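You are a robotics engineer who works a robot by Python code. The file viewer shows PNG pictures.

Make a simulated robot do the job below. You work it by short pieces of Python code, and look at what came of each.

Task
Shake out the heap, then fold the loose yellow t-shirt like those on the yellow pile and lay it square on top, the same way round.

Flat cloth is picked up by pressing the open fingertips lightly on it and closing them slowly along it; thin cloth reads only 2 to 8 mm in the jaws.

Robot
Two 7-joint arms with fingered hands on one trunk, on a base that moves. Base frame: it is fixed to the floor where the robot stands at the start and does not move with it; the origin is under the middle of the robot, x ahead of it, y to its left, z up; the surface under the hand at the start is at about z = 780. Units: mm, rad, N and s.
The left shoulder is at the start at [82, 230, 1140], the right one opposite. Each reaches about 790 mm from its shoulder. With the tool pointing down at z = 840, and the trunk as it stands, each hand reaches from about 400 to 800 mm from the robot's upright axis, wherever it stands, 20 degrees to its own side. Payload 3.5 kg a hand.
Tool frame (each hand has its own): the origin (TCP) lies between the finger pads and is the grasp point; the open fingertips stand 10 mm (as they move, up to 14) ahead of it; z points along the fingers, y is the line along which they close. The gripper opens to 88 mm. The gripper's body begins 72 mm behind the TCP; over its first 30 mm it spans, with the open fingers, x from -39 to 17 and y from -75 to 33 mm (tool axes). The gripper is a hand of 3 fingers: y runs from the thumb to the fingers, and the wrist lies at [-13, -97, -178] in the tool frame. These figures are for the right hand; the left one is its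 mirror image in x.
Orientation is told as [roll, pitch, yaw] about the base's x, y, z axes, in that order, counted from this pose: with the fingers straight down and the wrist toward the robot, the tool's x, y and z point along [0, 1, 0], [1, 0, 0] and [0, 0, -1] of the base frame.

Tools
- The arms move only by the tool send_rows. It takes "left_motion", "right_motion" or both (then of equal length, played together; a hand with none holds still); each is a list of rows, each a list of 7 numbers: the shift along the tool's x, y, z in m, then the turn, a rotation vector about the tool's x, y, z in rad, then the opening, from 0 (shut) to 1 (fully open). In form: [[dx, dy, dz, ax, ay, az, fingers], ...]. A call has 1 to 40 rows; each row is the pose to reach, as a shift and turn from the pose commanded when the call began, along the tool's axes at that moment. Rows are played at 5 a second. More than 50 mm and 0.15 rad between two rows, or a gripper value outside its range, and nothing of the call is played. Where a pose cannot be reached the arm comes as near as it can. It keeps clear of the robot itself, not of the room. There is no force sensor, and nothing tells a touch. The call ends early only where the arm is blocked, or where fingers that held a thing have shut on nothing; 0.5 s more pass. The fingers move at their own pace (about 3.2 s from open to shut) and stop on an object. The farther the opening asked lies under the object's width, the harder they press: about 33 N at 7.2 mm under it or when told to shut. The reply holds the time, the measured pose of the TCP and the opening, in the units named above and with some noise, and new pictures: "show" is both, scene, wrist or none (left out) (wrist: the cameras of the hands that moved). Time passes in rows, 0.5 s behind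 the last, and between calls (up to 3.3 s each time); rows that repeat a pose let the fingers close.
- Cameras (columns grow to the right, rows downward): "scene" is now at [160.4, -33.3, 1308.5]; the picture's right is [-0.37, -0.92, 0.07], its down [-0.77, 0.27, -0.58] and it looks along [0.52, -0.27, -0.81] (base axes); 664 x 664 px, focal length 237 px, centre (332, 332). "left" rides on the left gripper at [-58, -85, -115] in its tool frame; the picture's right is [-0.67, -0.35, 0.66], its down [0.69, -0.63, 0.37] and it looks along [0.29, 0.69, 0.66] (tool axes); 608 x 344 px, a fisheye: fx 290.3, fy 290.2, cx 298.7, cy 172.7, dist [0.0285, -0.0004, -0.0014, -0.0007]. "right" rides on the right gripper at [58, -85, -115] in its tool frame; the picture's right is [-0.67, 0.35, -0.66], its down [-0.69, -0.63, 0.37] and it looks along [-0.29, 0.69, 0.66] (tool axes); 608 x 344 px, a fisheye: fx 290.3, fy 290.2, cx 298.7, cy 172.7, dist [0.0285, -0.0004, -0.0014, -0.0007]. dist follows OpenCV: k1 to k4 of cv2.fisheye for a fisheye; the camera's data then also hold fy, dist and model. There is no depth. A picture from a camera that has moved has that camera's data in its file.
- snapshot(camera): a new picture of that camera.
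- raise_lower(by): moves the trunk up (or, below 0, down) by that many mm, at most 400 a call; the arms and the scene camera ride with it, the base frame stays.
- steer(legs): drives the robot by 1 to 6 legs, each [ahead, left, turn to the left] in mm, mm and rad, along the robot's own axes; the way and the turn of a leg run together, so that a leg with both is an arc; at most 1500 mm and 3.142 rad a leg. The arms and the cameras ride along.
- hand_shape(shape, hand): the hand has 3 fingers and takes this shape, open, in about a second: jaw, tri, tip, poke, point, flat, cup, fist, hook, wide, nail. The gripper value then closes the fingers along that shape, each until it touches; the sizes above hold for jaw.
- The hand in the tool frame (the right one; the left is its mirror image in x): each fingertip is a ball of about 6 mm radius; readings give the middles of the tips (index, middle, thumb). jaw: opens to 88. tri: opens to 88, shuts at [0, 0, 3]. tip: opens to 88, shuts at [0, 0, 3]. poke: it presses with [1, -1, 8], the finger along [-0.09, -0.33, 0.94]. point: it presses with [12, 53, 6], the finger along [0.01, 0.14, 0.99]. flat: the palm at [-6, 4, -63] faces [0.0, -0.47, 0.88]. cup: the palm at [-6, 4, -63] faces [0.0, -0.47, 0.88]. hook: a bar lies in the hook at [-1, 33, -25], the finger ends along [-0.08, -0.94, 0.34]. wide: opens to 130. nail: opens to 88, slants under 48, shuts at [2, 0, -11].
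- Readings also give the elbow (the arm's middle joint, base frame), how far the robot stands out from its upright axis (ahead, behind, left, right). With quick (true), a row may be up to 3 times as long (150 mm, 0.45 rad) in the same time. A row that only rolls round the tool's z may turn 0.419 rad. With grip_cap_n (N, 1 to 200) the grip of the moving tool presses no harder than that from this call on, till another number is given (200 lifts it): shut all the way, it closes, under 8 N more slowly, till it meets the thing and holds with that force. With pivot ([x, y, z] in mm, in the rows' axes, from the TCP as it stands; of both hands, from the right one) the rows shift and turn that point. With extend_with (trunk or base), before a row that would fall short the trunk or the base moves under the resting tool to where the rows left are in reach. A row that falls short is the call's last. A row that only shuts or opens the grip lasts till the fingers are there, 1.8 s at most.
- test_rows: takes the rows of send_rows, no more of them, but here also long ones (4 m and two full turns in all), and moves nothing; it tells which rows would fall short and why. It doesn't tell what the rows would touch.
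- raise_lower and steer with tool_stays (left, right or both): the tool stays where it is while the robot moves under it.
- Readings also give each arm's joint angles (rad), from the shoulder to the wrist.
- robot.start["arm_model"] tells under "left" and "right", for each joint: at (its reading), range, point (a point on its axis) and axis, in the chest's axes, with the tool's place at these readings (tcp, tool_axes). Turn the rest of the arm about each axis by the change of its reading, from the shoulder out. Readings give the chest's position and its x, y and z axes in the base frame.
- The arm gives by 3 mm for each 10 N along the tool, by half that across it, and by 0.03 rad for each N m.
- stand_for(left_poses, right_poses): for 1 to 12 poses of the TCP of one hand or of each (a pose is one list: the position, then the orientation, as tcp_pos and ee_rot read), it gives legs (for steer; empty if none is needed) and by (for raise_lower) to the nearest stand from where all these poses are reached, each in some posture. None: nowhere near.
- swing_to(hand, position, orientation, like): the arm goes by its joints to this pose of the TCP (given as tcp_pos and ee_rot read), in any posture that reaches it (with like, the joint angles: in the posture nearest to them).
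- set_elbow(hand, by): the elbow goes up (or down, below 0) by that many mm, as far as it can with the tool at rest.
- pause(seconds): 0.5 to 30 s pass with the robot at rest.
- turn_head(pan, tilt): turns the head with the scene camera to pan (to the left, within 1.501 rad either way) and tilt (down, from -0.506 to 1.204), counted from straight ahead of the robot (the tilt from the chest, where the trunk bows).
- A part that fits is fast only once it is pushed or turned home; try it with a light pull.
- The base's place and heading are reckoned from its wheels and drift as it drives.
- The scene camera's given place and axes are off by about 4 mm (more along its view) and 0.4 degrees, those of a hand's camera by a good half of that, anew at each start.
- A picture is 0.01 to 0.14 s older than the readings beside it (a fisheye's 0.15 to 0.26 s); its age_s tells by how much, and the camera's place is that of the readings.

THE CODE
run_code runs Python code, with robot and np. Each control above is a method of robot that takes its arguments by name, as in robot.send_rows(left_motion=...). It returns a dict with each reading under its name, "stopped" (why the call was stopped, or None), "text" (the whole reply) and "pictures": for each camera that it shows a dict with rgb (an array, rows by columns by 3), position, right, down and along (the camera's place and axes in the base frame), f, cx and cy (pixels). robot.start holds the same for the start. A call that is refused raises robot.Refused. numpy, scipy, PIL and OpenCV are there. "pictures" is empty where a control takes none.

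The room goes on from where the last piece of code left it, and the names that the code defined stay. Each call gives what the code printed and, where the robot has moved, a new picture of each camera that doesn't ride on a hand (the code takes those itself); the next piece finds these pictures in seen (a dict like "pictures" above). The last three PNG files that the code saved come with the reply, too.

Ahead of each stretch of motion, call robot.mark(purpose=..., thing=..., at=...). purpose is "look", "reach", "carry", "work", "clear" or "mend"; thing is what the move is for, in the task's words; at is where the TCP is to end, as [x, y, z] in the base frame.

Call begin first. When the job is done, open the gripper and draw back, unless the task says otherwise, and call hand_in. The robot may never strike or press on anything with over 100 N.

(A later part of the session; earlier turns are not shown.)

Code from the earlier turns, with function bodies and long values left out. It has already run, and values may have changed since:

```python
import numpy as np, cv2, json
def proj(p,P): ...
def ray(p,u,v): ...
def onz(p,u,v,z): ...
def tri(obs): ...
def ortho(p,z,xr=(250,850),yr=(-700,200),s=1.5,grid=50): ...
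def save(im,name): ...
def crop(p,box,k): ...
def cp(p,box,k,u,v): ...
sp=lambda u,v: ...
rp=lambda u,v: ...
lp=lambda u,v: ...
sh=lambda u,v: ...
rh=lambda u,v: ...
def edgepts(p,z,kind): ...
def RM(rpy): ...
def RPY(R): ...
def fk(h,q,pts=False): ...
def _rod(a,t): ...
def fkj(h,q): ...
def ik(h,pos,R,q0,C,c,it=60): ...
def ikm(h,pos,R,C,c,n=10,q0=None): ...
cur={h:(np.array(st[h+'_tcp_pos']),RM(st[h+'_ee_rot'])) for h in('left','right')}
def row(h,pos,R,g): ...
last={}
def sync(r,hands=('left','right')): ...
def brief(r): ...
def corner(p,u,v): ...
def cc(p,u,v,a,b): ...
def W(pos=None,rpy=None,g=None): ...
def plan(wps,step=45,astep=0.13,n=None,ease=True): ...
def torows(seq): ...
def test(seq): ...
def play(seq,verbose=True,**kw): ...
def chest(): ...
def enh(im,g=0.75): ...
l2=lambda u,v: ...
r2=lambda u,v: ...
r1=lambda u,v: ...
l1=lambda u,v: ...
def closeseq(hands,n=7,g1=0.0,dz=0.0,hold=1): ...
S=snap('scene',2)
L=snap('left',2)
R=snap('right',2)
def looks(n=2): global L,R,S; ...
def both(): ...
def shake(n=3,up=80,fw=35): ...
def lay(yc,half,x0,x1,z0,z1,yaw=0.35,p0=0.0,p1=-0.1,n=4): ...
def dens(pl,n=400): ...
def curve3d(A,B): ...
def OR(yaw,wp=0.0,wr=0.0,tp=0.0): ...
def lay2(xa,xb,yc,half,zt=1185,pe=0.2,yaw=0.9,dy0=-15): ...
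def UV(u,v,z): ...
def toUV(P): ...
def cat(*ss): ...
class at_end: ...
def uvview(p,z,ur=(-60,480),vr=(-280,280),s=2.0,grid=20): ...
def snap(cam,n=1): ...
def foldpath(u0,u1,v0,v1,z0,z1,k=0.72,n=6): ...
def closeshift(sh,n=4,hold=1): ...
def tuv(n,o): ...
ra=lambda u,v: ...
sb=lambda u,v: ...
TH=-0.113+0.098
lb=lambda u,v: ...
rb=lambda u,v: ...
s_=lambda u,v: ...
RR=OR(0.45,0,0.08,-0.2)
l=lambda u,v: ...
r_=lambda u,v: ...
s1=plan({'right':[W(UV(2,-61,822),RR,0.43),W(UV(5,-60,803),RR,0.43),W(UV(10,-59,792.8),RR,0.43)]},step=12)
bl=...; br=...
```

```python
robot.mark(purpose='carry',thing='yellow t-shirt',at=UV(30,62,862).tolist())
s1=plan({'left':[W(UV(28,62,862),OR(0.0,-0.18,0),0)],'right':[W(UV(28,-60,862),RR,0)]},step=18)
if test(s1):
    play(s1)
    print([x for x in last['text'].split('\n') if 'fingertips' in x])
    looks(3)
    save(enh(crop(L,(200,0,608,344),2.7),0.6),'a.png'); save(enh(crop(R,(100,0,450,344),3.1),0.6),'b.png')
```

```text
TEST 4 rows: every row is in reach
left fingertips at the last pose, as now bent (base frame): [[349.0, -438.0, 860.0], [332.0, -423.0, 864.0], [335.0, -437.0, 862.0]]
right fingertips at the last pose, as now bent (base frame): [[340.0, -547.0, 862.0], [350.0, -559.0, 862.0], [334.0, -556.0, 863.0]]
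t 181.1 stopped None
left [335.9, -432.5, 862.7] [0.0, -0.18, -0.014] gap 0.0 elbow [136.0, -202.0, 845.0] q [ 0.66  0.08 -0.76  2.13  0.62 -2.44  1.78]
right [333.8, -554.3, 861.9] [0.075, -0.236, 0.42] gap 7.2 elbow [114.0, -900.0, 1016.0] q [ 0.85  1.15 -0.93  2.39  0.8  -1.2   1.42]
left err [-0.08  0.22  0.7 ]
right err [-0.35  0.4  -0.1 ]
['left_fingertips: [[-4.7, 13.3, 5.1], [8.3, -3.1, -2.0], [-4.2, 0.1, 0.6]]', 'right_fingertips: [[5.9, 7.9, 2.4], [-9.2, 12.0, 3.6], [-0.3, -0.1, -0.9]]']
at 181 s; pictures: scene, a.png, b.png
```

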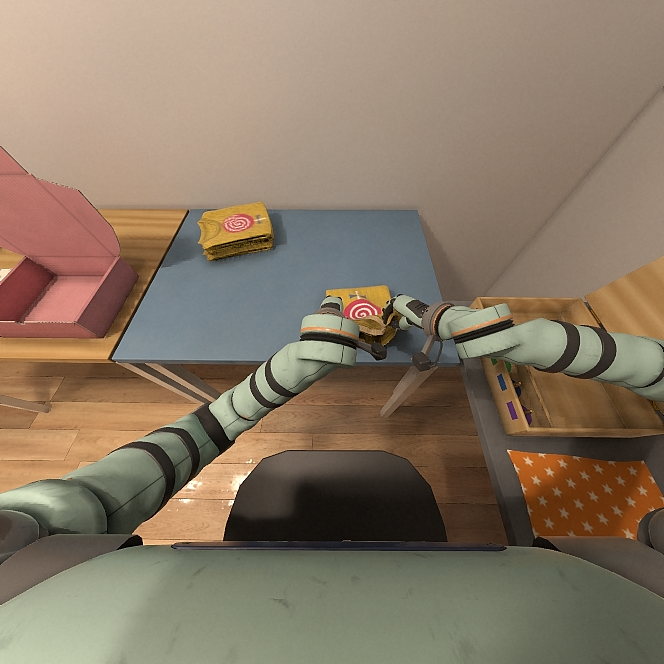

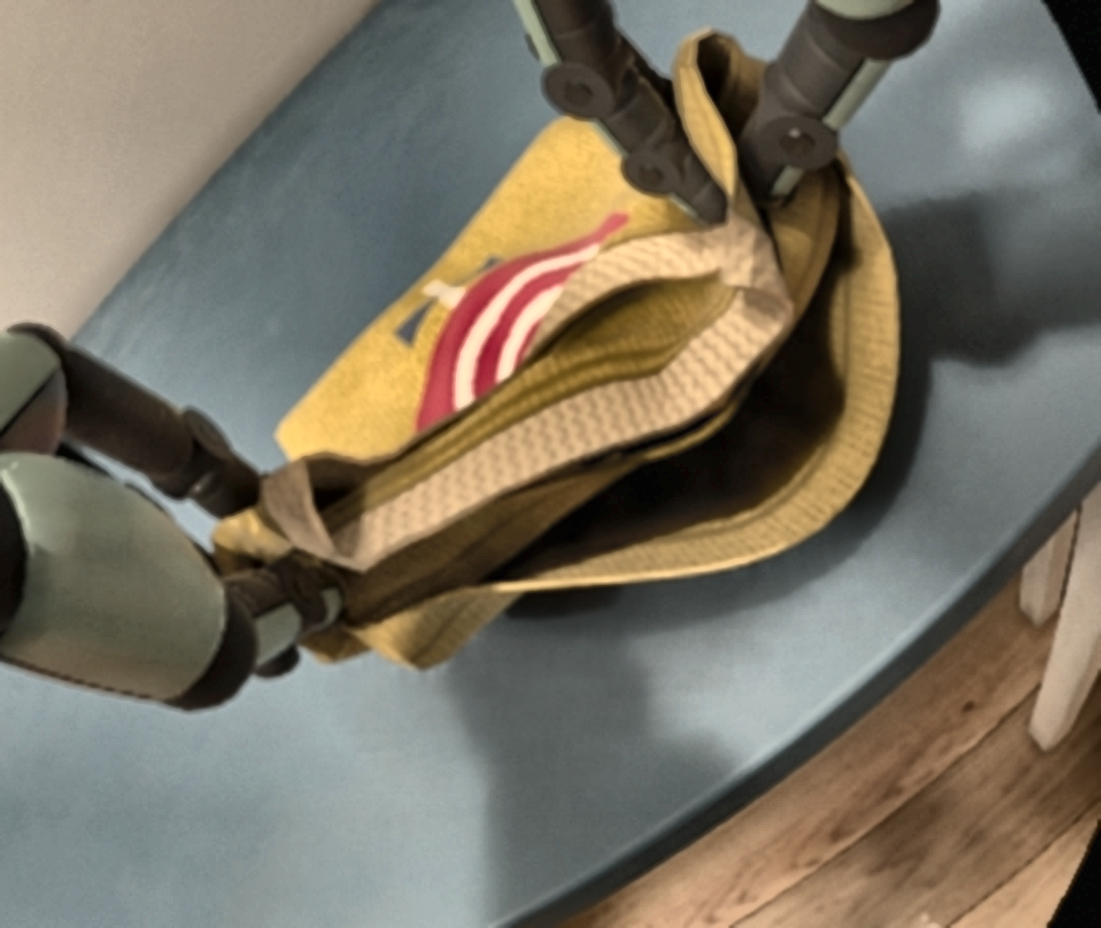

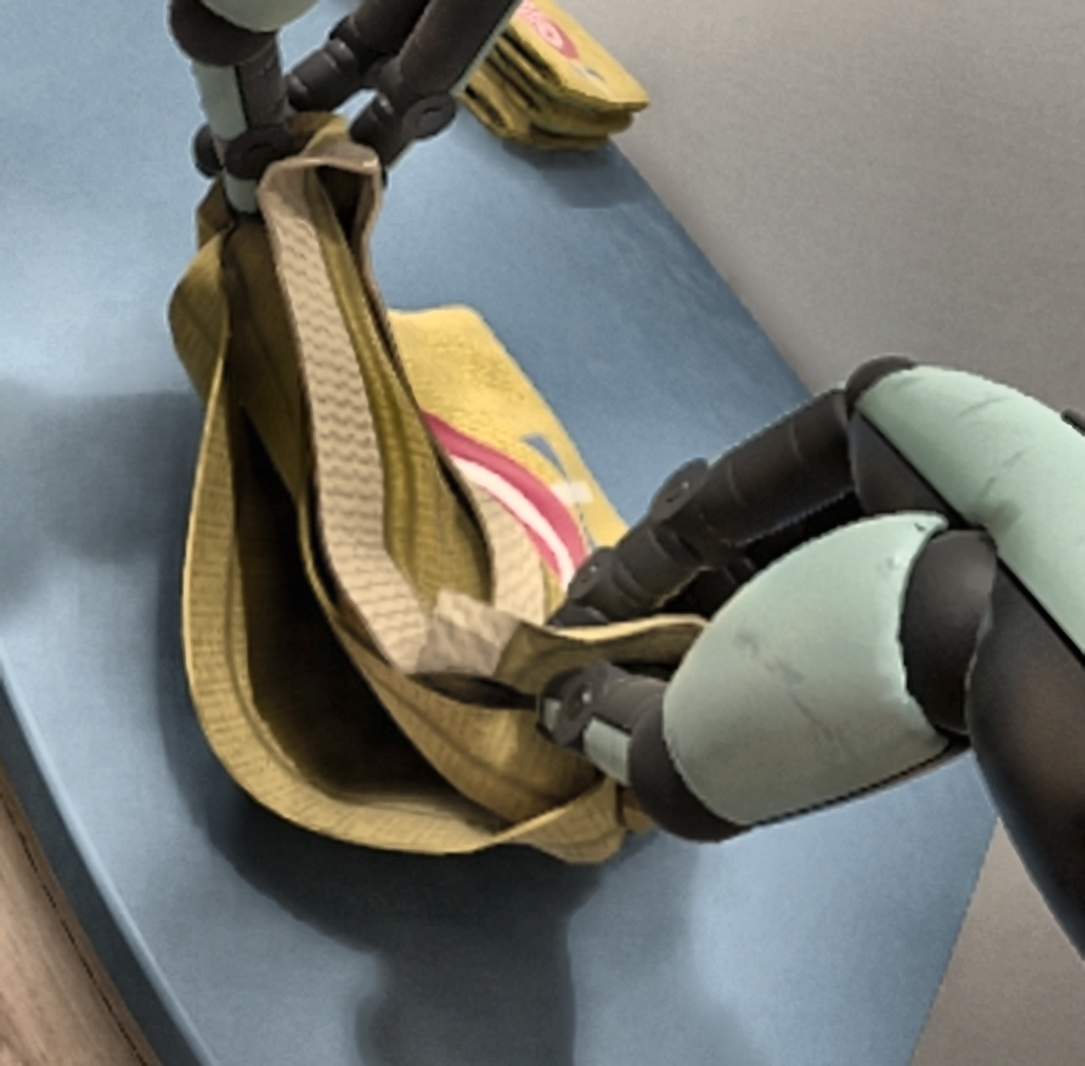

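```python
from scipy.spatial.transform import Rotation as Rot
def Rz(a): return Rot.from_rotvec([0,0,a]).as_matrix()
C0,c0=chest()
def getbase():
    for k in last:
        if 'heading' in k: return np.array(last[k],float)
b0=getbase(); print(b0)
def chest_at(b):
    Q=Rz(b[2]-b0[2]); return Q@C0, np.array([b[0],b[1],0])+Q@(c0-np.array([b0[0],b0[1],0]))
THP=np.radians(-76); FM=np.array([759,-247.5])
def PP(a,v,z,F=None,th=None):
    F=FM if F is None else F; th=THP if th is None else th
    eu=np.array([np.cos(th),np.sin(th)]); ev=np.array([-eu[1],eu[0]])
    p=F-a*eu+v*ev; return np.array([p[0],p[1],z])
def ORP(yaw,wp=0,wr=0,tp=0,th=None): return Rz((THP if th is None else th)-TH)@OR(yaw,wp,wr,tp)
def segd(a,b,c,d):
    t=np.linspace(0,1,15)[:,None]; A=a+(b-a)*t; B=c+(d-c)*t
    return np.linalg.norm(A[:,None]-B[None],axis=2).min()
def caps(h,p,Rm,pts):
    sx=1 if h=='right' else -1
    cam=p+Rm@np.array([58*sx,-85,-115]); body=p+Rm@np.array([-11*sx,-21,-87])
    return [(pts[2],pts[3],55),(pts[3],pts[5],45),(pts[5],body,45),(body,p+Rm@np.array([0,0,-30]),35),(cam,body,20)]
def evalp(b,pl,Rl,pr,Rr):
    C,c=chest_at(b); sl=ikm('left',pl,Rl,C,c,n=8); sr=ikm('right',pr,Rr,C,c,n=8)
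    if not sl or not sr: return (len(sl),len(sr))
    out=[]
    for ql,ptl in sl:
        for qr,ptr in sr:
            d=min(segd(a,b_,c_,d_)-r1-r2 for a,b_,r1 in caps('left',pl,Rl,ptl) for c_,d_,r2 in caps('right',pr,Rr,ptr))
            out.append(d)
    return 'clr %d..%d elb %.2f %.2f'%(min(out),max(out),sl[0][0][3],sr[0][0][3])
print('now',evalp(b0,*cur['left'],*cur['right']))
for b in [(100,-190,-0.2),(120,-170,-0.1),(110,-150,-0.3)]:
  for (yl,wl_,yr,tr,rr) in [(0,0.0,0.45,-0.3,0.35),(0,0.0,0.75,-0.35,0.2),(0.1,0.05,1.0,-0.4,0.05),(0,0.0,0.75,-0.2,0.3)]:
    f=evalp(b,PP(175,67,868),ORP(yl,-0.45,wl_),PP(175,-57,868),ORP(yr,0,rr,tr))
    h=evalp(b,PP(5,67,1035),ORP(yl,-0.4,wl_+0.1),PP(5,-57,1035),ORP(yr,0,rr,tr))
    print(b,(yl,wl_,yr,tr,rr),'final',f,'| hang',h)
```

```text
[-103.7  -412.3    -0.05]
now clr 27..27 elb 2.10 2.38
(100, -190, -0.2) (0, 0.0, 0.45, -0.3, 0.35) final (8, 0) | hang clr -13..47 elb 0.86 1.34
(100, -190, -0.2) (0, 0.0, 0.75, -0.35, 0.2) final clr 14..66 elb 1.02 0.78 | hang clr -17..63 elb 0.85 1.46
(100, -190, -0.2) (0.1, 0.05, 1.0, -0.4, 0.05) final clr -63..64 elb 1.13 1.01 | hang clr 12..61 elb 1.00 1.55
(100, -190, -0.2) (0, 0.0, 0.75, -0.2, 0.3) final clr 31..66 elb 1.02 0.90 | hang clr 2..64 elb 0.86 1.49
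(120, -170, -0.1) (0, 0.0, 0.45, -0.3, 0.35) final clr 49..54 elb 1.02 0.95 | hang clr 0..39 elb 0.75 1.63
(120, -170, -0.1) (0, 0.0, 0.75, -0.35, 0.2) final clr -50..66 elb 1.03 1.17 | hang clr 19..63 elb 0.77 1.74
(120, -170, -0.1) (0.1, 0.05, 1.0, -0.4, 0.05) final clr 26..64 elb 1.14 1.33 | hang clr 7..61 elb 0.91 1.81
(120, -170, -0.1) (0, 0.0, 0.75, -0.2, 0.3) final clr -75..66 elb 1.04 1.26 | hang clr 12..64 elb 0.76 1.75
(110, -150, -0.3) (0, 0.0, 0.45, -0.3, 0.35) final (7, 0) | hang clr -43..47 elb 1.09 1.38
(110, -150, -0.3) (0, 0.0, 0.75, -0.35, 0.2) final clr -83..66 elb 1.26 0.94 | hang clr -22..63 elb 1.08 1.50
(110, -150, -0.3) (0.1, 0.05, 1.0, -0.4, 0.05) final clr 28..64 elb 1.35 1.12 | hang clr -19..61 elb 1.20 1.57
(110, -150, -0.3) (0, 0.0, 0.75, -0.2, 0.3) final clr -22..66 elb 1.24 1.04 | hang clr -17..64 elb 1.09 1.52
at 181 s; pictures: none, as the robot has not moved
```

```python
BF=np.array([105,-178,-0.13])
def to_now(p,Rm,bf=BF,bn=None):
    bn=b0 if bn is None else bn
    Q=Rz(bn[2]-bf[2]); return np.array([bn[0],bn[1],0])+Q@(p-np.array([bf[0],bf[1],0])), Q@Rm
OL_h=dict(yaw=0.05,wp=-0.4,wr=0.08); OR_h=dict(yaw=0.7,wr=0.25,tp=-0.3)
print('final',evalp(BF,PP(175,67,868),ORP(0.05,-0.45,0),PP(175,-57,868),ORP(**OR_h)),'hang',evalp(BF,PP(5,67,1035),ORP(**OL_h),PP(5,-57,1035),ORP(**OR_h)))
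pl,Rl=to_now(PP(15,67,1072),ORP(**OL_h)); pr,Rr=to_now(PP(15,-57,1072),ORP(**OR_h))
print(pl,pr,toUV(pl),toUV(pr))
mid1=(pl+pr)/2; th1=THP+(b0[2]-BF[2])
def pose_at(f,mid):
    th=TH+(th1-TH)*f; ev=np.array([-np.sin(th),np.cos(th),0]); hw=61+f
    return (W(mid+hw*ev,ORP(0.05*f,-0.18-0.22*f,0.08*f,th=th),0), W(mid-hw*ev,ORP(0.45+0.25*f,0,0.08+0.17*f,-0.2-0.1*f,th=th),0))
wp_=[pose_at(0,UV(62,1,925)),pose_at(0.03,UV(115,1,975)),pose_at(0.25,UV(165,10,1025)),pose_at(0.6,(UV(165,10,1060)+mid1)/2),pose_at(1,mid1)]
s=plan({'left':[w[0] for w in wp_],'right':[w[1] for w in wp_]},step=34,astep=0.12)
ok=test(s)
for px in [(105,335),(137,275),(120,255)]:
    print(px,[np.round(onz(S,*px,z)) for z in (790,880)])
```

```text
final clr -80..66 elb 0.99 1.00 hang clr 43..64 elb 0.72 1.62
[ 612.45 -392.31 1072.  ] [ 494.99 -432.06 1072.  ] [303.83 106.55] [186.98  65.04]
TEST 15 rows: every row is in reach
left fingertips at the last pose, as now bent (base frame): [[612.0, -407.0, 1073.0], [618.0, -386.0, 1074.0], [608.0, -394.0, 1073.0]]
right fingertips at the last pose, as now bent (base frame): [[503.0, -432.0, 1073.0], [502.0, -445.0, 1072.0], [494.0, -433.0, 1072.0]]
(105, 335) [array([379., 132., 790.]), array([323.,  35., 880.])]
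(137, 275) [array([581., 128., 790.]), array([488.,  32., 880.])]
(120, 255) [array([669., 211., 790.]), array([561., 100., 880.])]
at 182 s; pictures: scene
```

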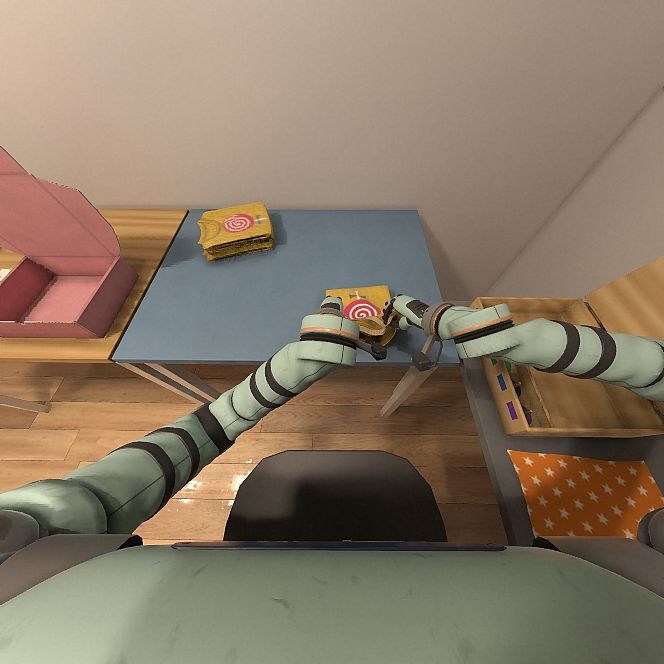

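```python
S_before=S
robot.mark(purpose='carry',thing='yellow t-shirt',at=pl.tolist())
play(s)
print([x for x in last['text'].split('\n') if 'fingertips' in x or 'stands' in x or 'chest' in x])
looks(3)
save(np.vstack([enh(crop(L,(100,0,608,344),2)),enh(crop(R,(0,0,508,344),2))]),'b.png')
save(enh(crop(S,(200,100,460,360),4)),'a.png')
```

```text
t 186.0 stopped None
left [612.2, -392.1, 1073.0] [0.068, -0.403, -1.224] gap 0.0 elbow [298.0, -179.0, 1086.0] q [ 1.52  0.38 -0.1   0.78  1.69 -1.57 -0.37]
right [495.0, -431.8, 1071.3] [0.209, -0.456, -0.618] gap 4.2 elbow [275.0, -659.0, 1159.0] q [ 1.82  0.46 -1.2   1.61  1.52 -2.48  2.82]
left err [-0.25  0.21  1.  ]
right err [ 0.01  0.26 -0.7 ]
['left_fingertips: [[-5.3, 14.3, 4.8], [7.4, -4.4, -2.1], [-7.0, 3.3, 0.2]]', 'right_fingertips: [[5.4, 6.9, 2.9], [-8.2, 12.4, 3.1], [-2.1, 0.3, -1.4]]', 'stands out: [730.0, 260.0, 320.0, 310.0]', 'chest position: [-70.8, -411.9, 1112.1]', 'chest axes: [[0.9811, -0.049, -0.1874], [0.0498, 0.9988, -0.0005], [0.1872, -0.0088, 0.9823]]']
at 186 s; pictures: scene, b.png, a.png
```

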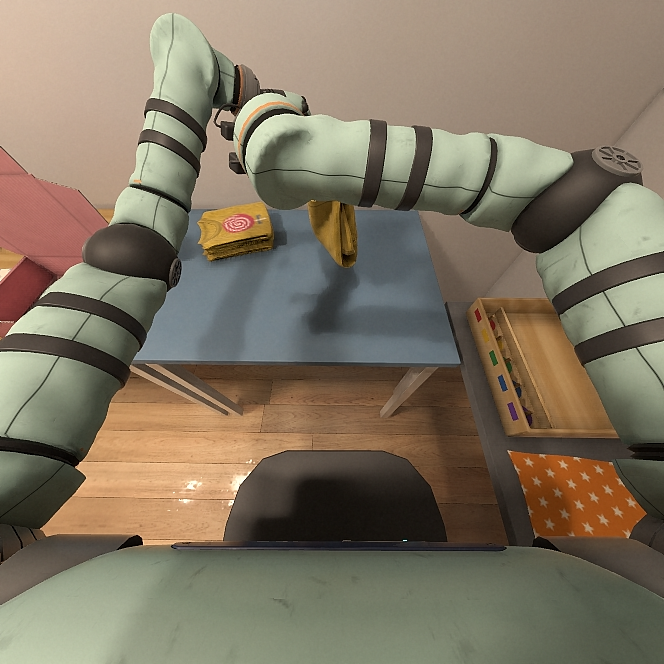

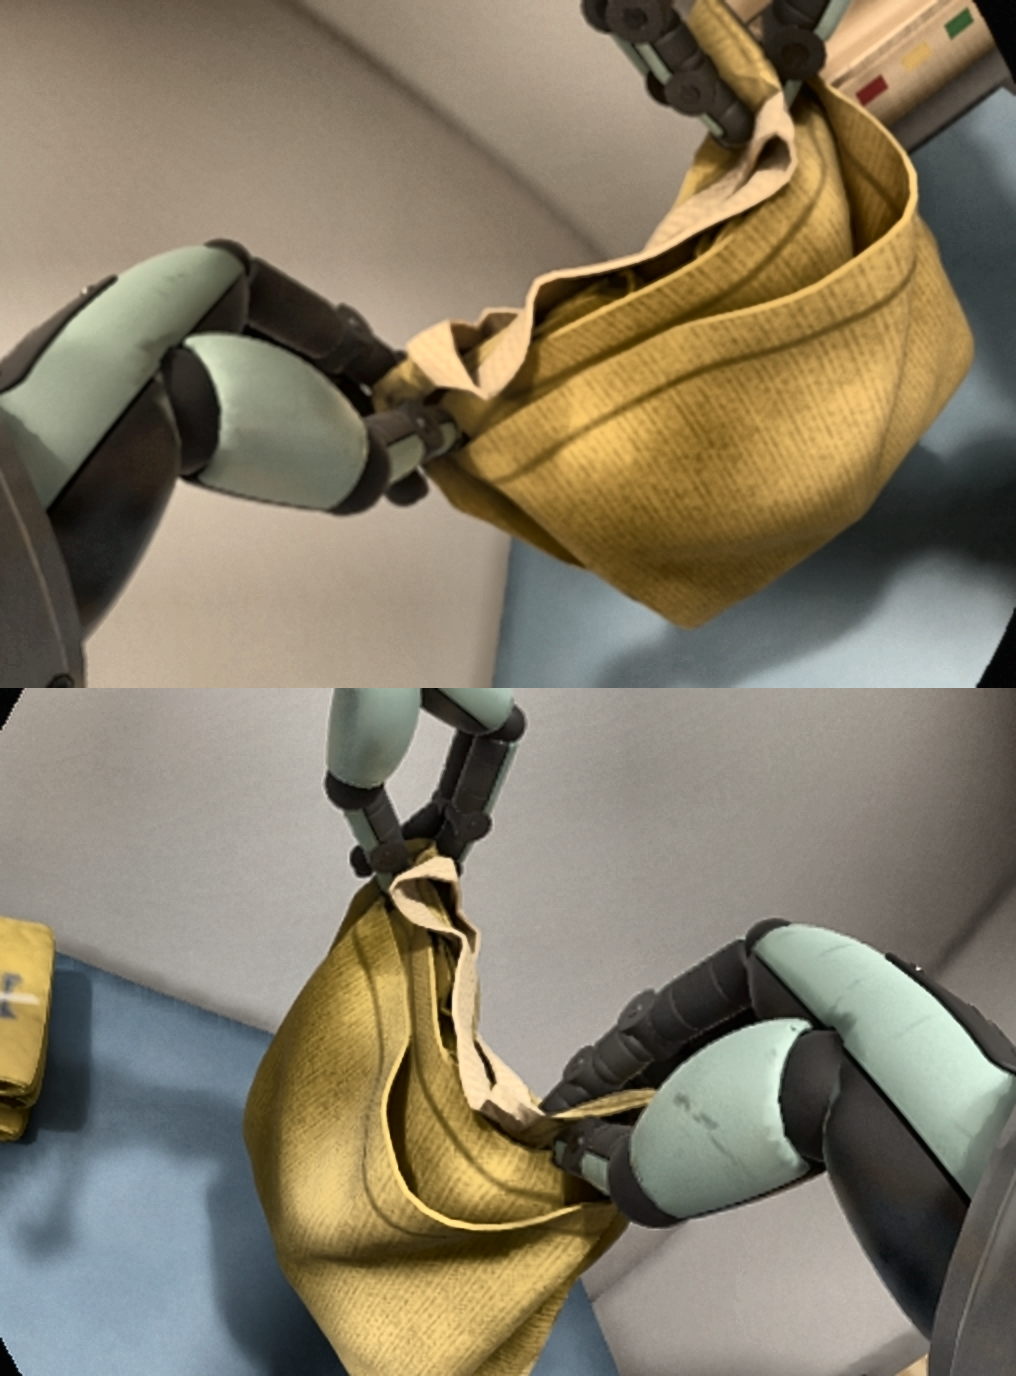

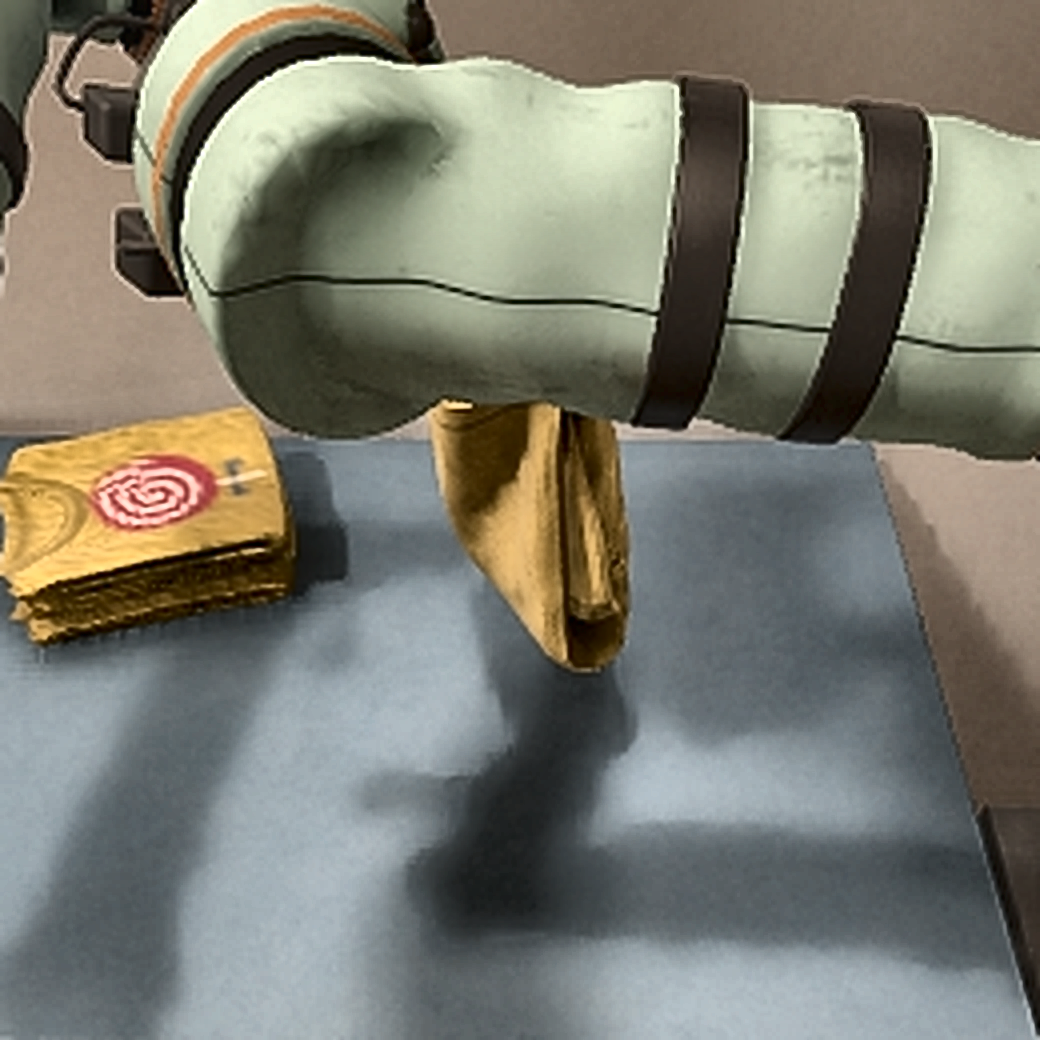

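```python
robot.mark(purpose='carry',thing='yellow t-shirt',at=PP(15,67,1072).tolist())
b0=getbase()
d=Rz(-b0[2])[:2,:2]@(BF[:2]-b0[:2]); tn=BF[2]-b0[2]
leg=Rz(-tn/2)[:2,:2]@d; print(leg,tn)
r=robot.steer(legs=[[float(leg[0]),float(leg[1]),float(tn)]])
sync(r); last=r; print(r['stopped']); print(r['text'])
looks(3)
save(np.vstack([enh(crop(L,(0,0,608,344),1.7)),enh(crop(R,(0,0,608,344),1.7))]),'b.png')
save(enh(crop(S,(180,120,440,380),4)),'a.png')
```

```text
[187.06 251.82] -0.082
None
time_s: 188.9
left_tcp_pos: [820.5, -216.9, 1072.6]
left_ee_rot: [0.068, -0.403, -1.306]
left_finger_gap: 0.0
left_shape: jaw
left_fingertips: [[-5.3, 14.3, 4.8], [8.2, -6.0, -2.0], [-7.0, 3.3, 0.2]]
left_joint angles: [1.522, 0.384, -0.103, 0.791, 1.695, -1.573, -0.365]
left_elbow: [525.0, 21.0, 1085.0]
right_tcp_pos: [700.7, -247.1, 1071.7]
right_ee_rot: [0.209, -0.456, -0.698]
right_finger_gap: 4.2
right_shape: jaw
right_fingertips: [[5.4, 6.0, 2.3], [-8.2, 12.4, 3.1], [-3.5, -0.2, -1.1]]
right_joint angles: [1.82, 0.463, -1.199, 1.611, 1.52, -2.48, 2.826]
right_elbow: [463.0, -456.0, 1159.0]
trunk travel left (down, up): [-191.0, 263.0]
robot x, y, heading: [107.3, -177.3, -0.13]
stands out: [730.0, 260.0, 320.0, 310.0]
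chest position: [138.8, -181.2, 1112.1]
chest axes: [[0.9738, -0.129, -0.1875], [0.1312, 0.9913, -0.0004], [0.1859, -0.0242, 0.9823]]
head pan, tilt: [0.0, 0.848]
at 189 s; pictures: scene, b.png, a.png
```

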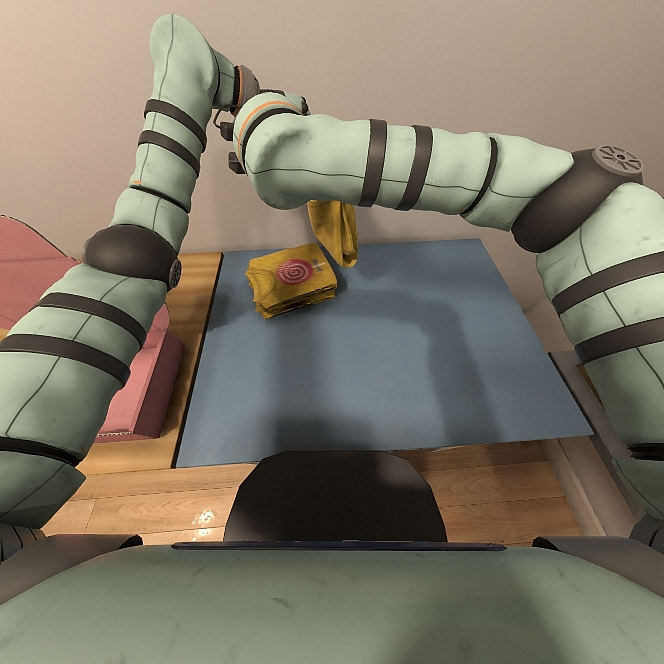

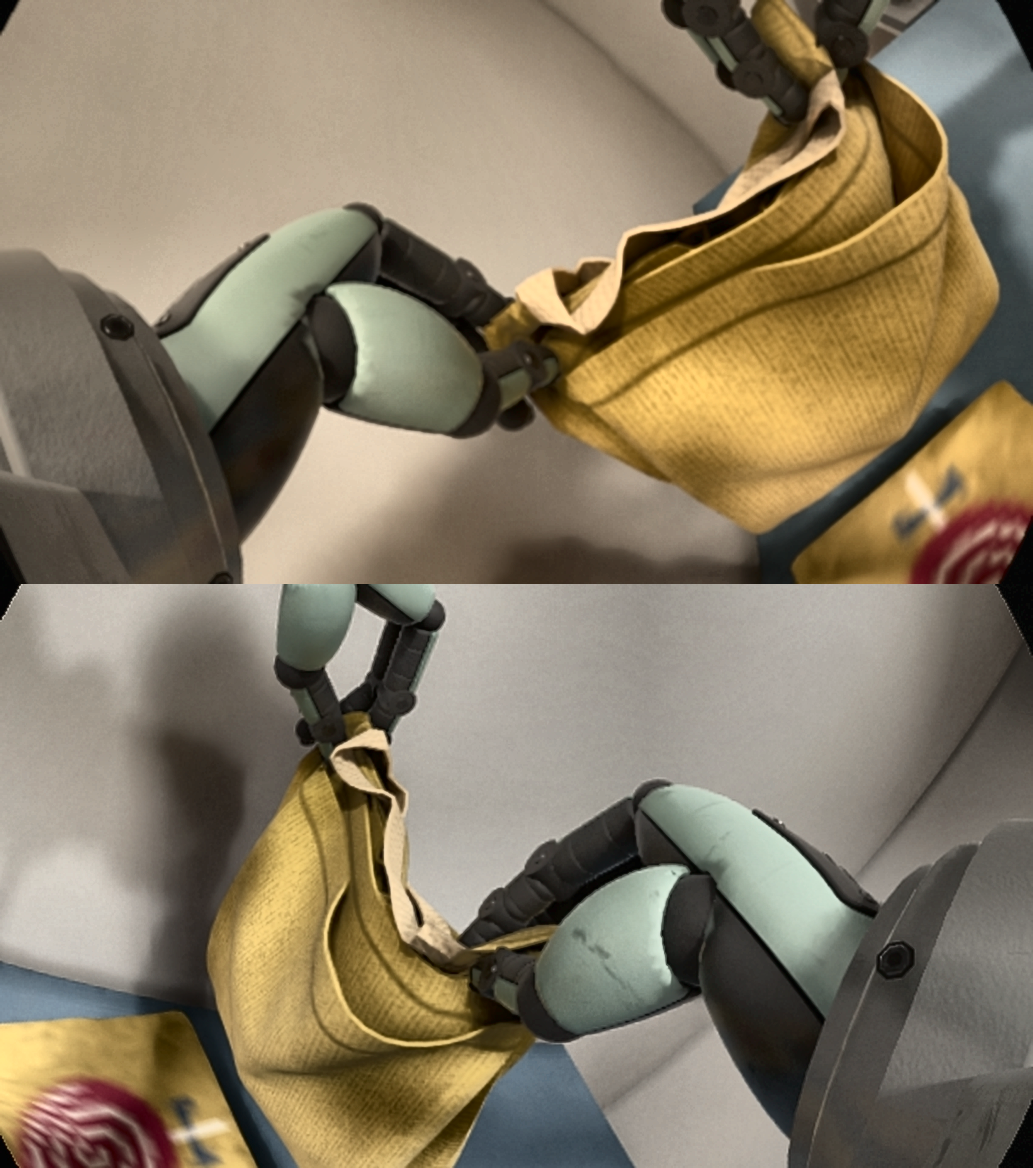

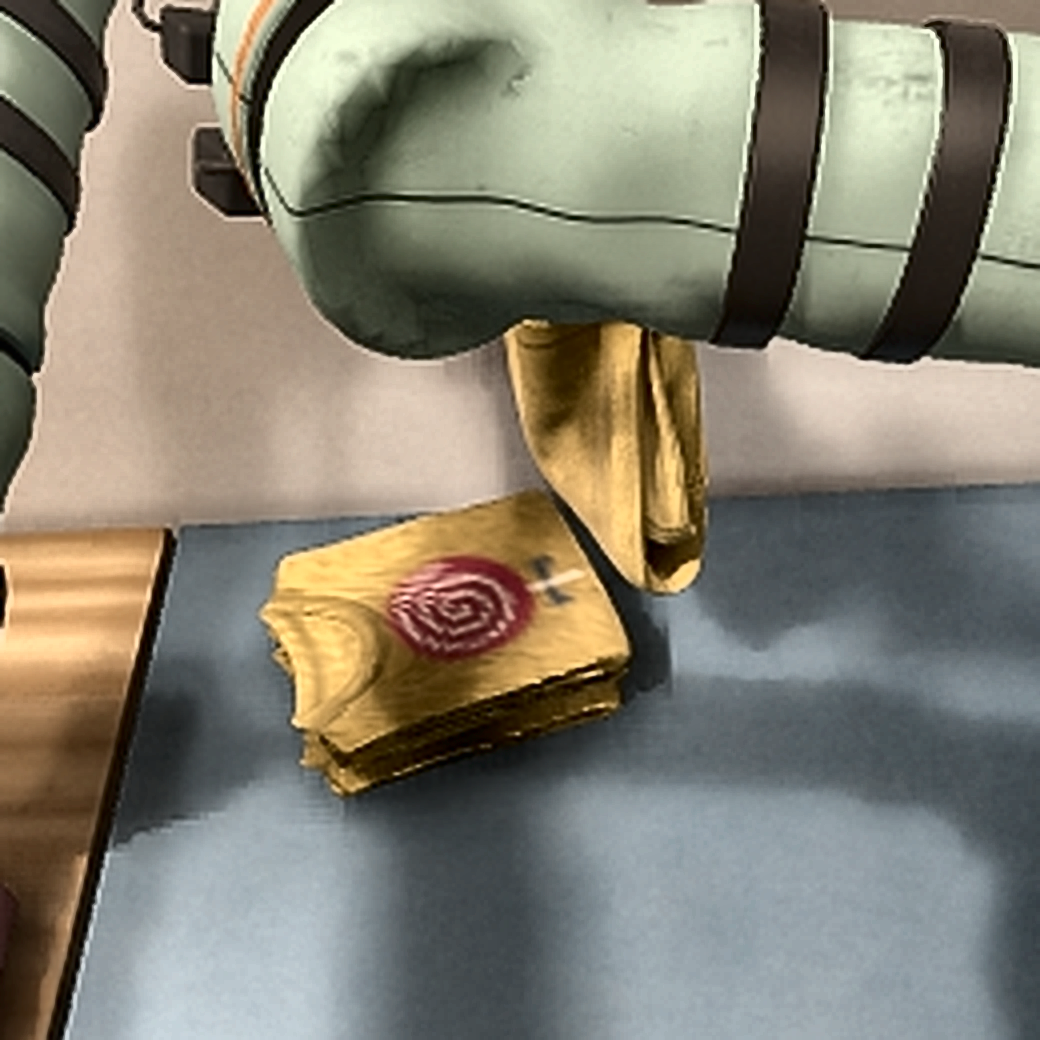

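```python
bs=(180,120,440,380)
l=lambda u,v:cp(L,(0,0,608,344),1.7,u,v); r_=lambda u,v:cp(R,(0,0,608,344),1.7,u,v-584); s_=lambda u,v:cp(S,bs,4,u,v)
def tw(n,o):
    P=tri(o); 
    if isinstance(P,tuple): P=P[0]
    print(n,np.round(P,1),[np.round(np.array(proj(p,P)).ravel()-[u,v],1).tolist() for p,u,v in o]); return P
Pf=tw('pile far fold',[l(790,568),r_(187,1012),s_(540,490)])
Pn=tw('pile near fold',[l(1003,380),s_(630,660)])
Ps=tw('stick',[l(905,473),r_(226,1134),s_(583,573)])
tw('bow',[l(898,528),r_(183,1098),s_(541,558)])
tw('pkg near',[l(998,295),s_(665,595)])
tw('pkg far',[l(765,533),s_(535,462)])
for n,uv in [('neck far',(259,613)),('neck near',(293,722)),('sh far',(281,558)),('sh near',(343,757)),('fold n',(630,660)),('fold f',(540,490))]:
    p,u,v=s_(*uv); print(n,np.round(onz(p,u,v,846),1))
save(enh(ortho(S,846,(560,900),(-330,40),3,20),0.6),'a.png')
save(enh(crop(S_before,(0,130,200,360),5)),'b.png'); save(enh(crop(S,(0,200,230,470),4.4)),'c.png')
```

```text
pile far fold [ 846.  -219.1  840.2] [[0.1, 1.0], [0.6, 0.6], [0.1, -0.2]]
pile near fold [ 681.  -263.1  835.9] [[1.3, 1.4], [0.7, -0.4]]
stick [ 756.8 -240.5  839.9] [[4.2, 3.3], [3.5, -3.2], [0.2, 0.1]]
bow [ 774.7 -212.6  842.4] [[0.2, 3.2], [2.9, 1.6], [-0.2, -0.5]]
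pkg near [ 667.6 -277.   900.2] [[-1.8, -1.5], [-0.7, 0.6]]
pkg far [ 836.4 -223.9  877.8] [[6.5, 6.9], [2.5, -2.5]]
neck far [742.1 -26.1 846. ]
neck near [648.5 -51.4 846. ]
sh far [791.8 -38.  846. ]
sh near [618.3 -81.6 846. ]
fold n [ 670.7 -259.7  846. ]
fold f [ 837.7 -218.5  846. ]
at 189 s; pictures: a.png, b.png, c.png
```

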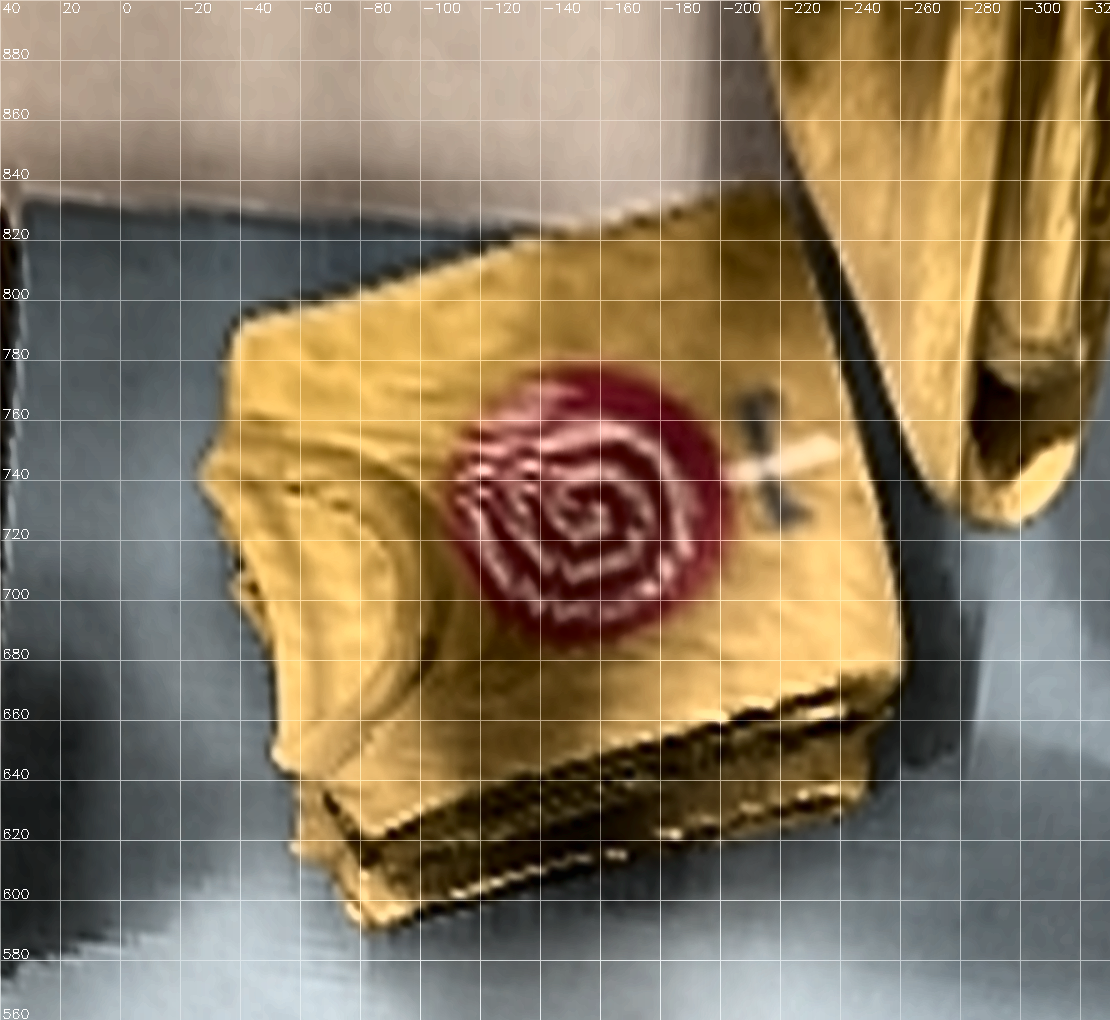

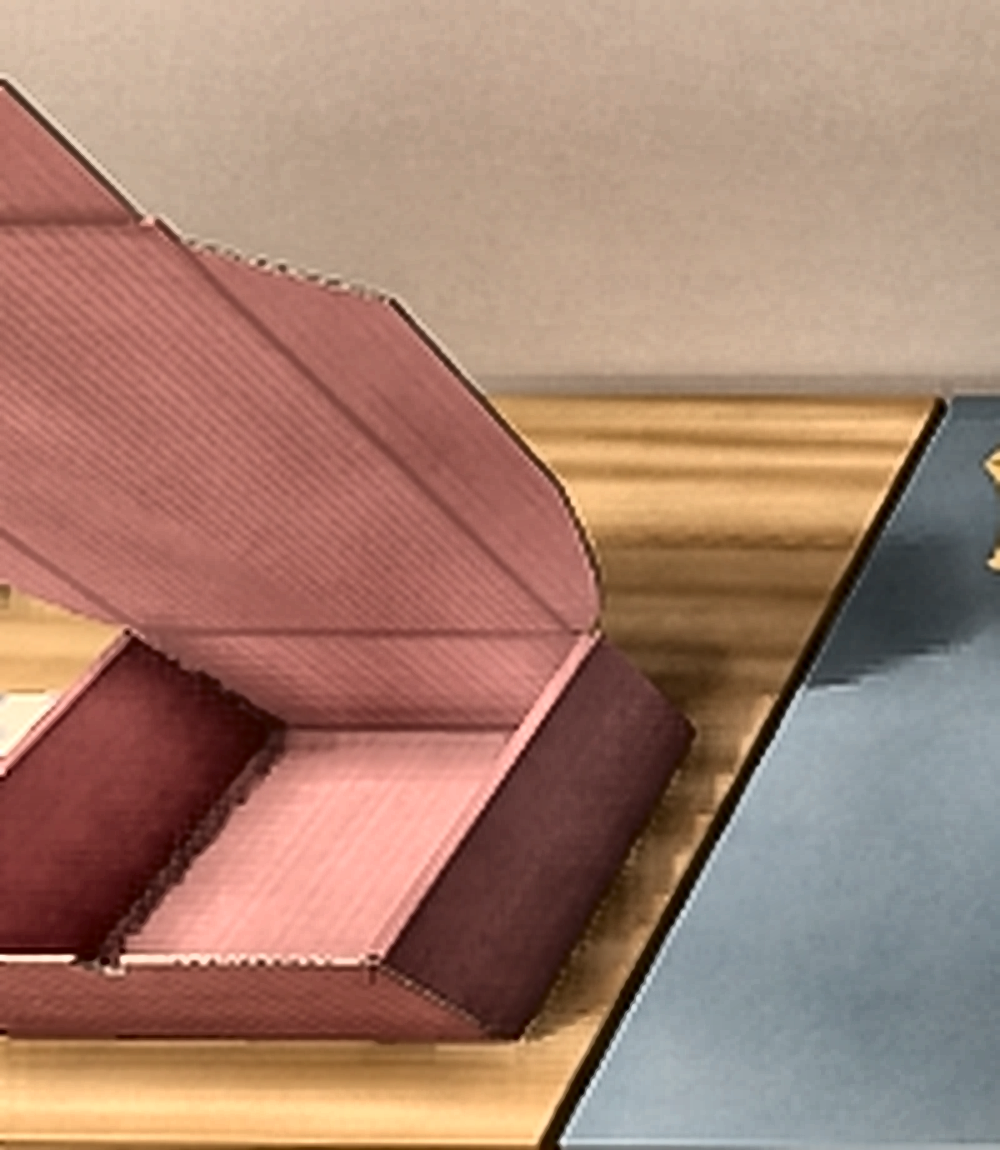

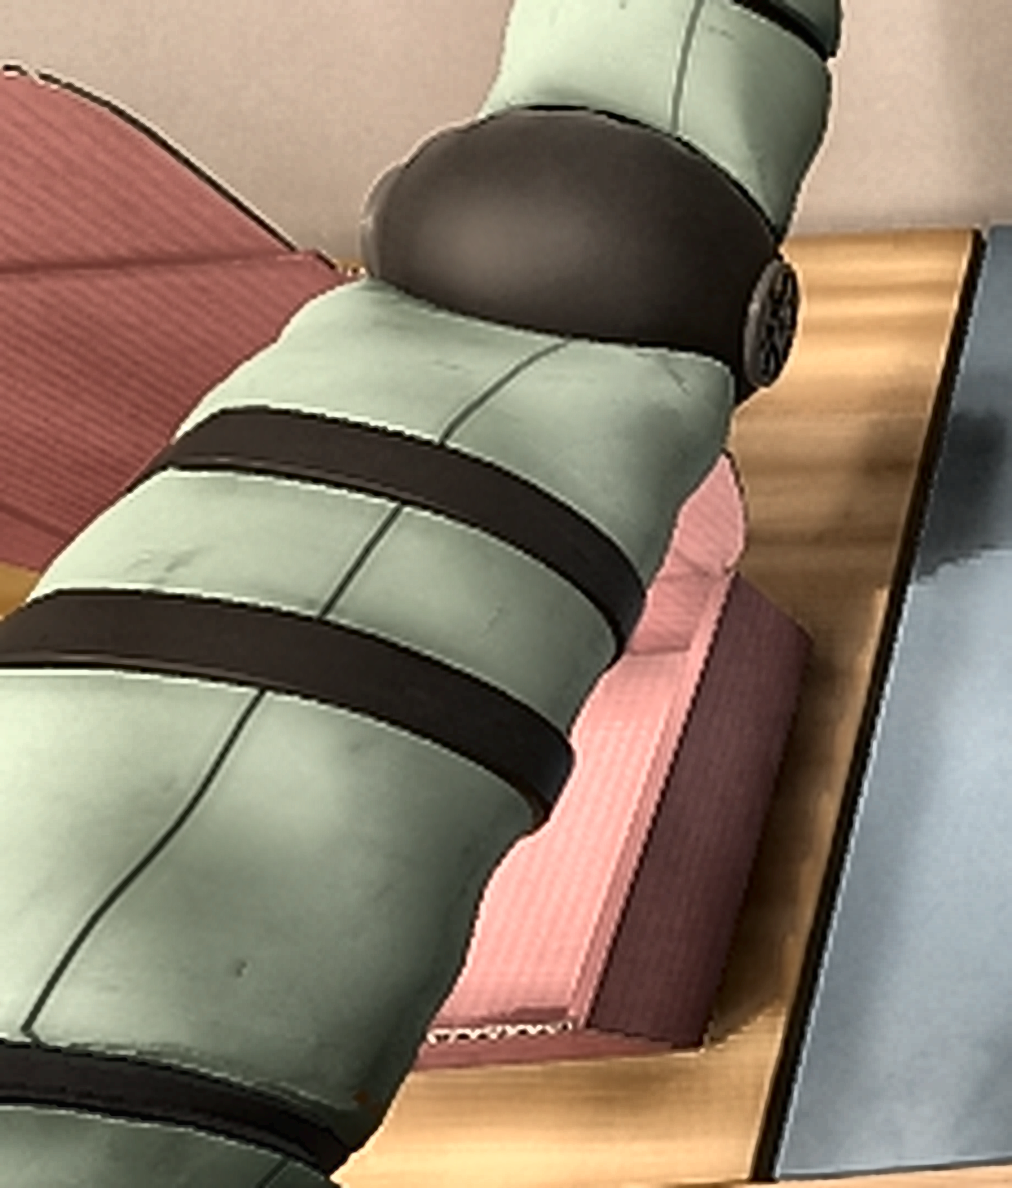

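```python
a_=lambda u,v:cp(S_before,(0,130,200,360),5,u,v); c_=lambda u,v:cp(S,(0,200,230,470),4.4,u,v)
lid1=tw('lid top',[a_(157,218),c_(320,252)])
lid2=tw('side flap',[a_(560,485),c_(727,455)])
lid3=tw('hinge',[a_(598,632),c_(737,572)])
tw('front top',[a_(378,962),c_(585,1028)])
tw('foot',[a_(695,735),c_(812,640)])
# side flap's upper corner: on the line from side flap parallel to the lid
C0,c0=chest(); b0=getbase()
FM=np.array([762,-240.5]); THP=np.radians(-75)
for (yl,wp,wr) in [(0.05,-0.45,0),(0.2,-0.3,0.05),(0.3,-0.2,0.05),(0.1,-0.2,0.05)]:
    p=PP(175,67,865); Rm=ORP(yl,wp,wr)
    q,pts=ikm('left',p,Rm,C0,c0,n=1,q0=np.array(last['left_joint angles']))[0] if ikm('left',p,Rm,C0,c0,n=1,q0=np.array(last['left_joint angles'])) else (None,None)
    print((yl,wp,wr),None if q is None else (np.round(q,2),np.round(pts[3]),np.round(pts[5]),np.round(pts[6])))
```

```text
lid top [ 577.6  134.9 1064.3] [[-0.4, 0.1], [0.5, -0.2]]
side flap [580.1  78.5 946.1] [[-0.4, 0.3], [0.5, -0.4]]
hinge [577.5 122.5 863. ] [[-0.1, 0.1], [0.2, -0.1]]
front top [371.4 136.3 861.4] [[-0.3, 0.1], [0.3, -0.2]]
foot [584.  131.4 780.4] [[-0.0, 0.0], [0.0, -0.0]]
(0.05, -0.45, 0) (array([ 0.94,  0.5 ,  0.08,  1.01,  1.88, -1.62, -0.66]), array([463., 121., 939.]), array([746., 107., 983.]), array([760.,  61., 958.]))
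(0.2, -0.3, 0.05) (array([ 0.91,  0.52, -0.01,  1.19,  1.68, -1.53, -0.42]), array([456., 129., 934.]), array([ 730.,   83., 1006.]), array([750.,  43., 974.]))
(0.3, -0.2, 0.05) (array([ 0.91,  0.55, -0.08,  1.25,  1.56, -1.52, -0.24]), array([457., 133., 938.]), array([ 724.,   65., 1019.]), array([746.,  30., 983.]))
(0.1, -0.2, 0.05) (array([ 0.97,  0.53, -0.06,  1.13,  1.69, -1.63, -0.45]), array([469., 124., 950.]), array([ 743.,   71., 1020.]), array([758.,  33., 983.]))
at 189 s; pictures: none, as the robot has not moved
```

```python
def onx(p,u,v,x):
    P0=onz(p,u,v,900); o=np.array(p['position'],float); d=P0-o; return o+d*(x-o[0])/d[0]
f1=onx(*a_(393,298),579); f2=onx(*a_(600,580),579); f3=onx(*c_(10,68),579); f4=onx(*c_(130,120),579); print(f1,f2,f3,f4)
edge=[np.array([371,136,861.]),lid3,f2,lid2,f1,lid1,f4,f3]
LID=np.vstack([np.linspace(a,b,10) for a,b in zip(edge[:-1],edge[1:])])
def lidclr(h,p,Rm,pts):
    m=1e9
    for a,b,rad in caps(h,p,Rm,pts):
        A=np.linspace(a,b,25); m=min(m,np.linalg.norm(A[:,None]-LID[None],axis=2).min()-rad)
    return m
qL=np.array(last['left_joint angles']); qR=np.array(last['right_joint angles'])
def sim(b,oL,oR,ql=qL,qr=qR):
    C,c=chest_at(b); res=[]
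    for a,z in [(8,1030),(60,1000),(120,950),(175,865)]:
        pl,Rl,pr,Rr=PP(a,67,z),ORP(*oL),PP(a,-57,z),ORP(*oR)
        sl=ikm('left',pl,Rl,C,c,n=1,q0=ql); sr=ikm('right',pr,Rr,C,c,n=1,q0=qr)
        if not sl or not sr: return 'noik a=%d %d %d'%(a,len(sl),len(sr))
        (ql,ptl),(qr,ptr)=sl[0],sr[0]
        d=min(segd(a_1,b_1,c_1,d_1)-r1-r2 for a_1,b_1,r1 in caps('left',pl,Rl,ptl) for c_1,d_1,r2 in caps('right',pr,Rr,ptr))
        res.append((lidclr('left',pl,Rl,ptl),d,ql[3],qr[3]))
    res=np.array(res); return 'lid %d arms %d elb %.2f %.2f'%tuple(res.min(0))+' Lelb %s'%np.round(ptl[3])
for b in [b0,(107,-230,-0.13),(107,-260,-0.05),(107,-280,0.0),(107,-250,-0.13)]:
    for oL,oR in [((0.3,0,0.1),(1.0,0,0.1,-0.3)),((0.3,0.25,0.15),(1.0,0,0.15,-0.3)),((0.4,-0.15,0.1),(1.1,0,0.05,-0.35))]:
        print(np.round(b,2),oL,oR,sim(b,oL,oR))
```

```text
[ 579.     75.62 1032.47] [579.    97.95 894.35] [ 579.    157.23 1128.16] [ 579.    144.58 1111.38]
[ 107.3  -177.3    -0.13] (0.3, 0, 0.1) (1.0, 0, 0.1, -0.3) lid -33 arms 36 elb 0.69 1.23 Lelb [469. 134. 955.]
[ 107.3  -177.3    -0.13] (0.3, 0.25, 0.15) (1.0, 0, 0.15, -0.3) lid -34 arms 24 elb 0.24 1.26 Lelb [485. 118. 974.]
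[ 107.3  -177.3    -0.13] (0.4, -0.15, 0.1) (1.1, 0, 0.05, -0.35) lid -39 arms 37 elb 0.92 1.30 Lelb [452. 145. 937.]
[ 107.   -230.     -0.13] (0.3, 0, 0.1) (1.0, 0, 0.1, -0.3) lid -39 arms 22 elb 0.85 0.93 Lelb [459. 106. 956.]
[ 107.   -230.     -0.13] (0.3, 0.25, 0.15) (1.0, 0, 0.15, -0.3) lid -19 arms 13 elb 0.67 0.96 Lelb [474.  97. 974.]
[ 107.   -230.     -0.13] (0.4, -0.15, 0.1) (1.1, 0, 0.05, -0.35) lid -37 arms 34 elb 1.02 1.02 Lelb [443. 115. 939.]
[ 107.   -260.     -0.05] (0.3, 0, 0.1) (1.0, 0, 0.1, -0.3) lid -24 arms 14 elb 0.69 0.85 Lelb [450.  80. 967.]
[ 107.   -260.     -0.05] (0.3, 0.25, 0.15) (1.0, 0, 0.15, -0.3) lid -2 arms 4 elb 0.46 0.88 Lelb [462.  72. 982.]
[ 107.   -260.     -0.05] (0.4, -0.15, 0.1) (1.1, 0, 0.05, -0.35) lid -34 arms 23 elb 0.90 0.96 Lelb [434.  89. 950.]
[ 107. -280.    0.] (0.3, 0, 0.1) (1.0, 0, 0.1, -0.3) lid -14 arms 7 elb 0.56 0.79 Lelb [445.  62. 977.]
[ 107. -280.    0.] (0.3, 0.25, 0.15) (1.0, 0, 0.15, -0.3) noik a=60 0 1
[ 107. -280.    0.] (0.4, -0.15, 0.1) (1.1, 0, 0.05, -0.35) lid -27 arms 17 elb 0.81 0.90 Lelb [430.  71. 959.]
[ 107.   -250.     -0.13] (0.3, 0, 0.1) (1.0, 0, 0.1, -0.3) lid -32 arms 17 elb 0.89 0.76 Lelb [456.  94. 957.]
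[ 107.   -250.     -0.13] (0.3, 0.25, 0.15) (1.0, 0, 0.15, -0.3) lid -12 arms 8 elb 0.74 0.80 Lelb [470.  87. 974.]
[ 107.   -250.     -0.13] (0.4, -0.15, 0.1) (1.1, 0, 0.05, -0.35) lid -39 arms 27 elb 1.05 0.88 Lelb [439. 102. 940.]
at 189 s; pictures: none, as the robot has not moved
```

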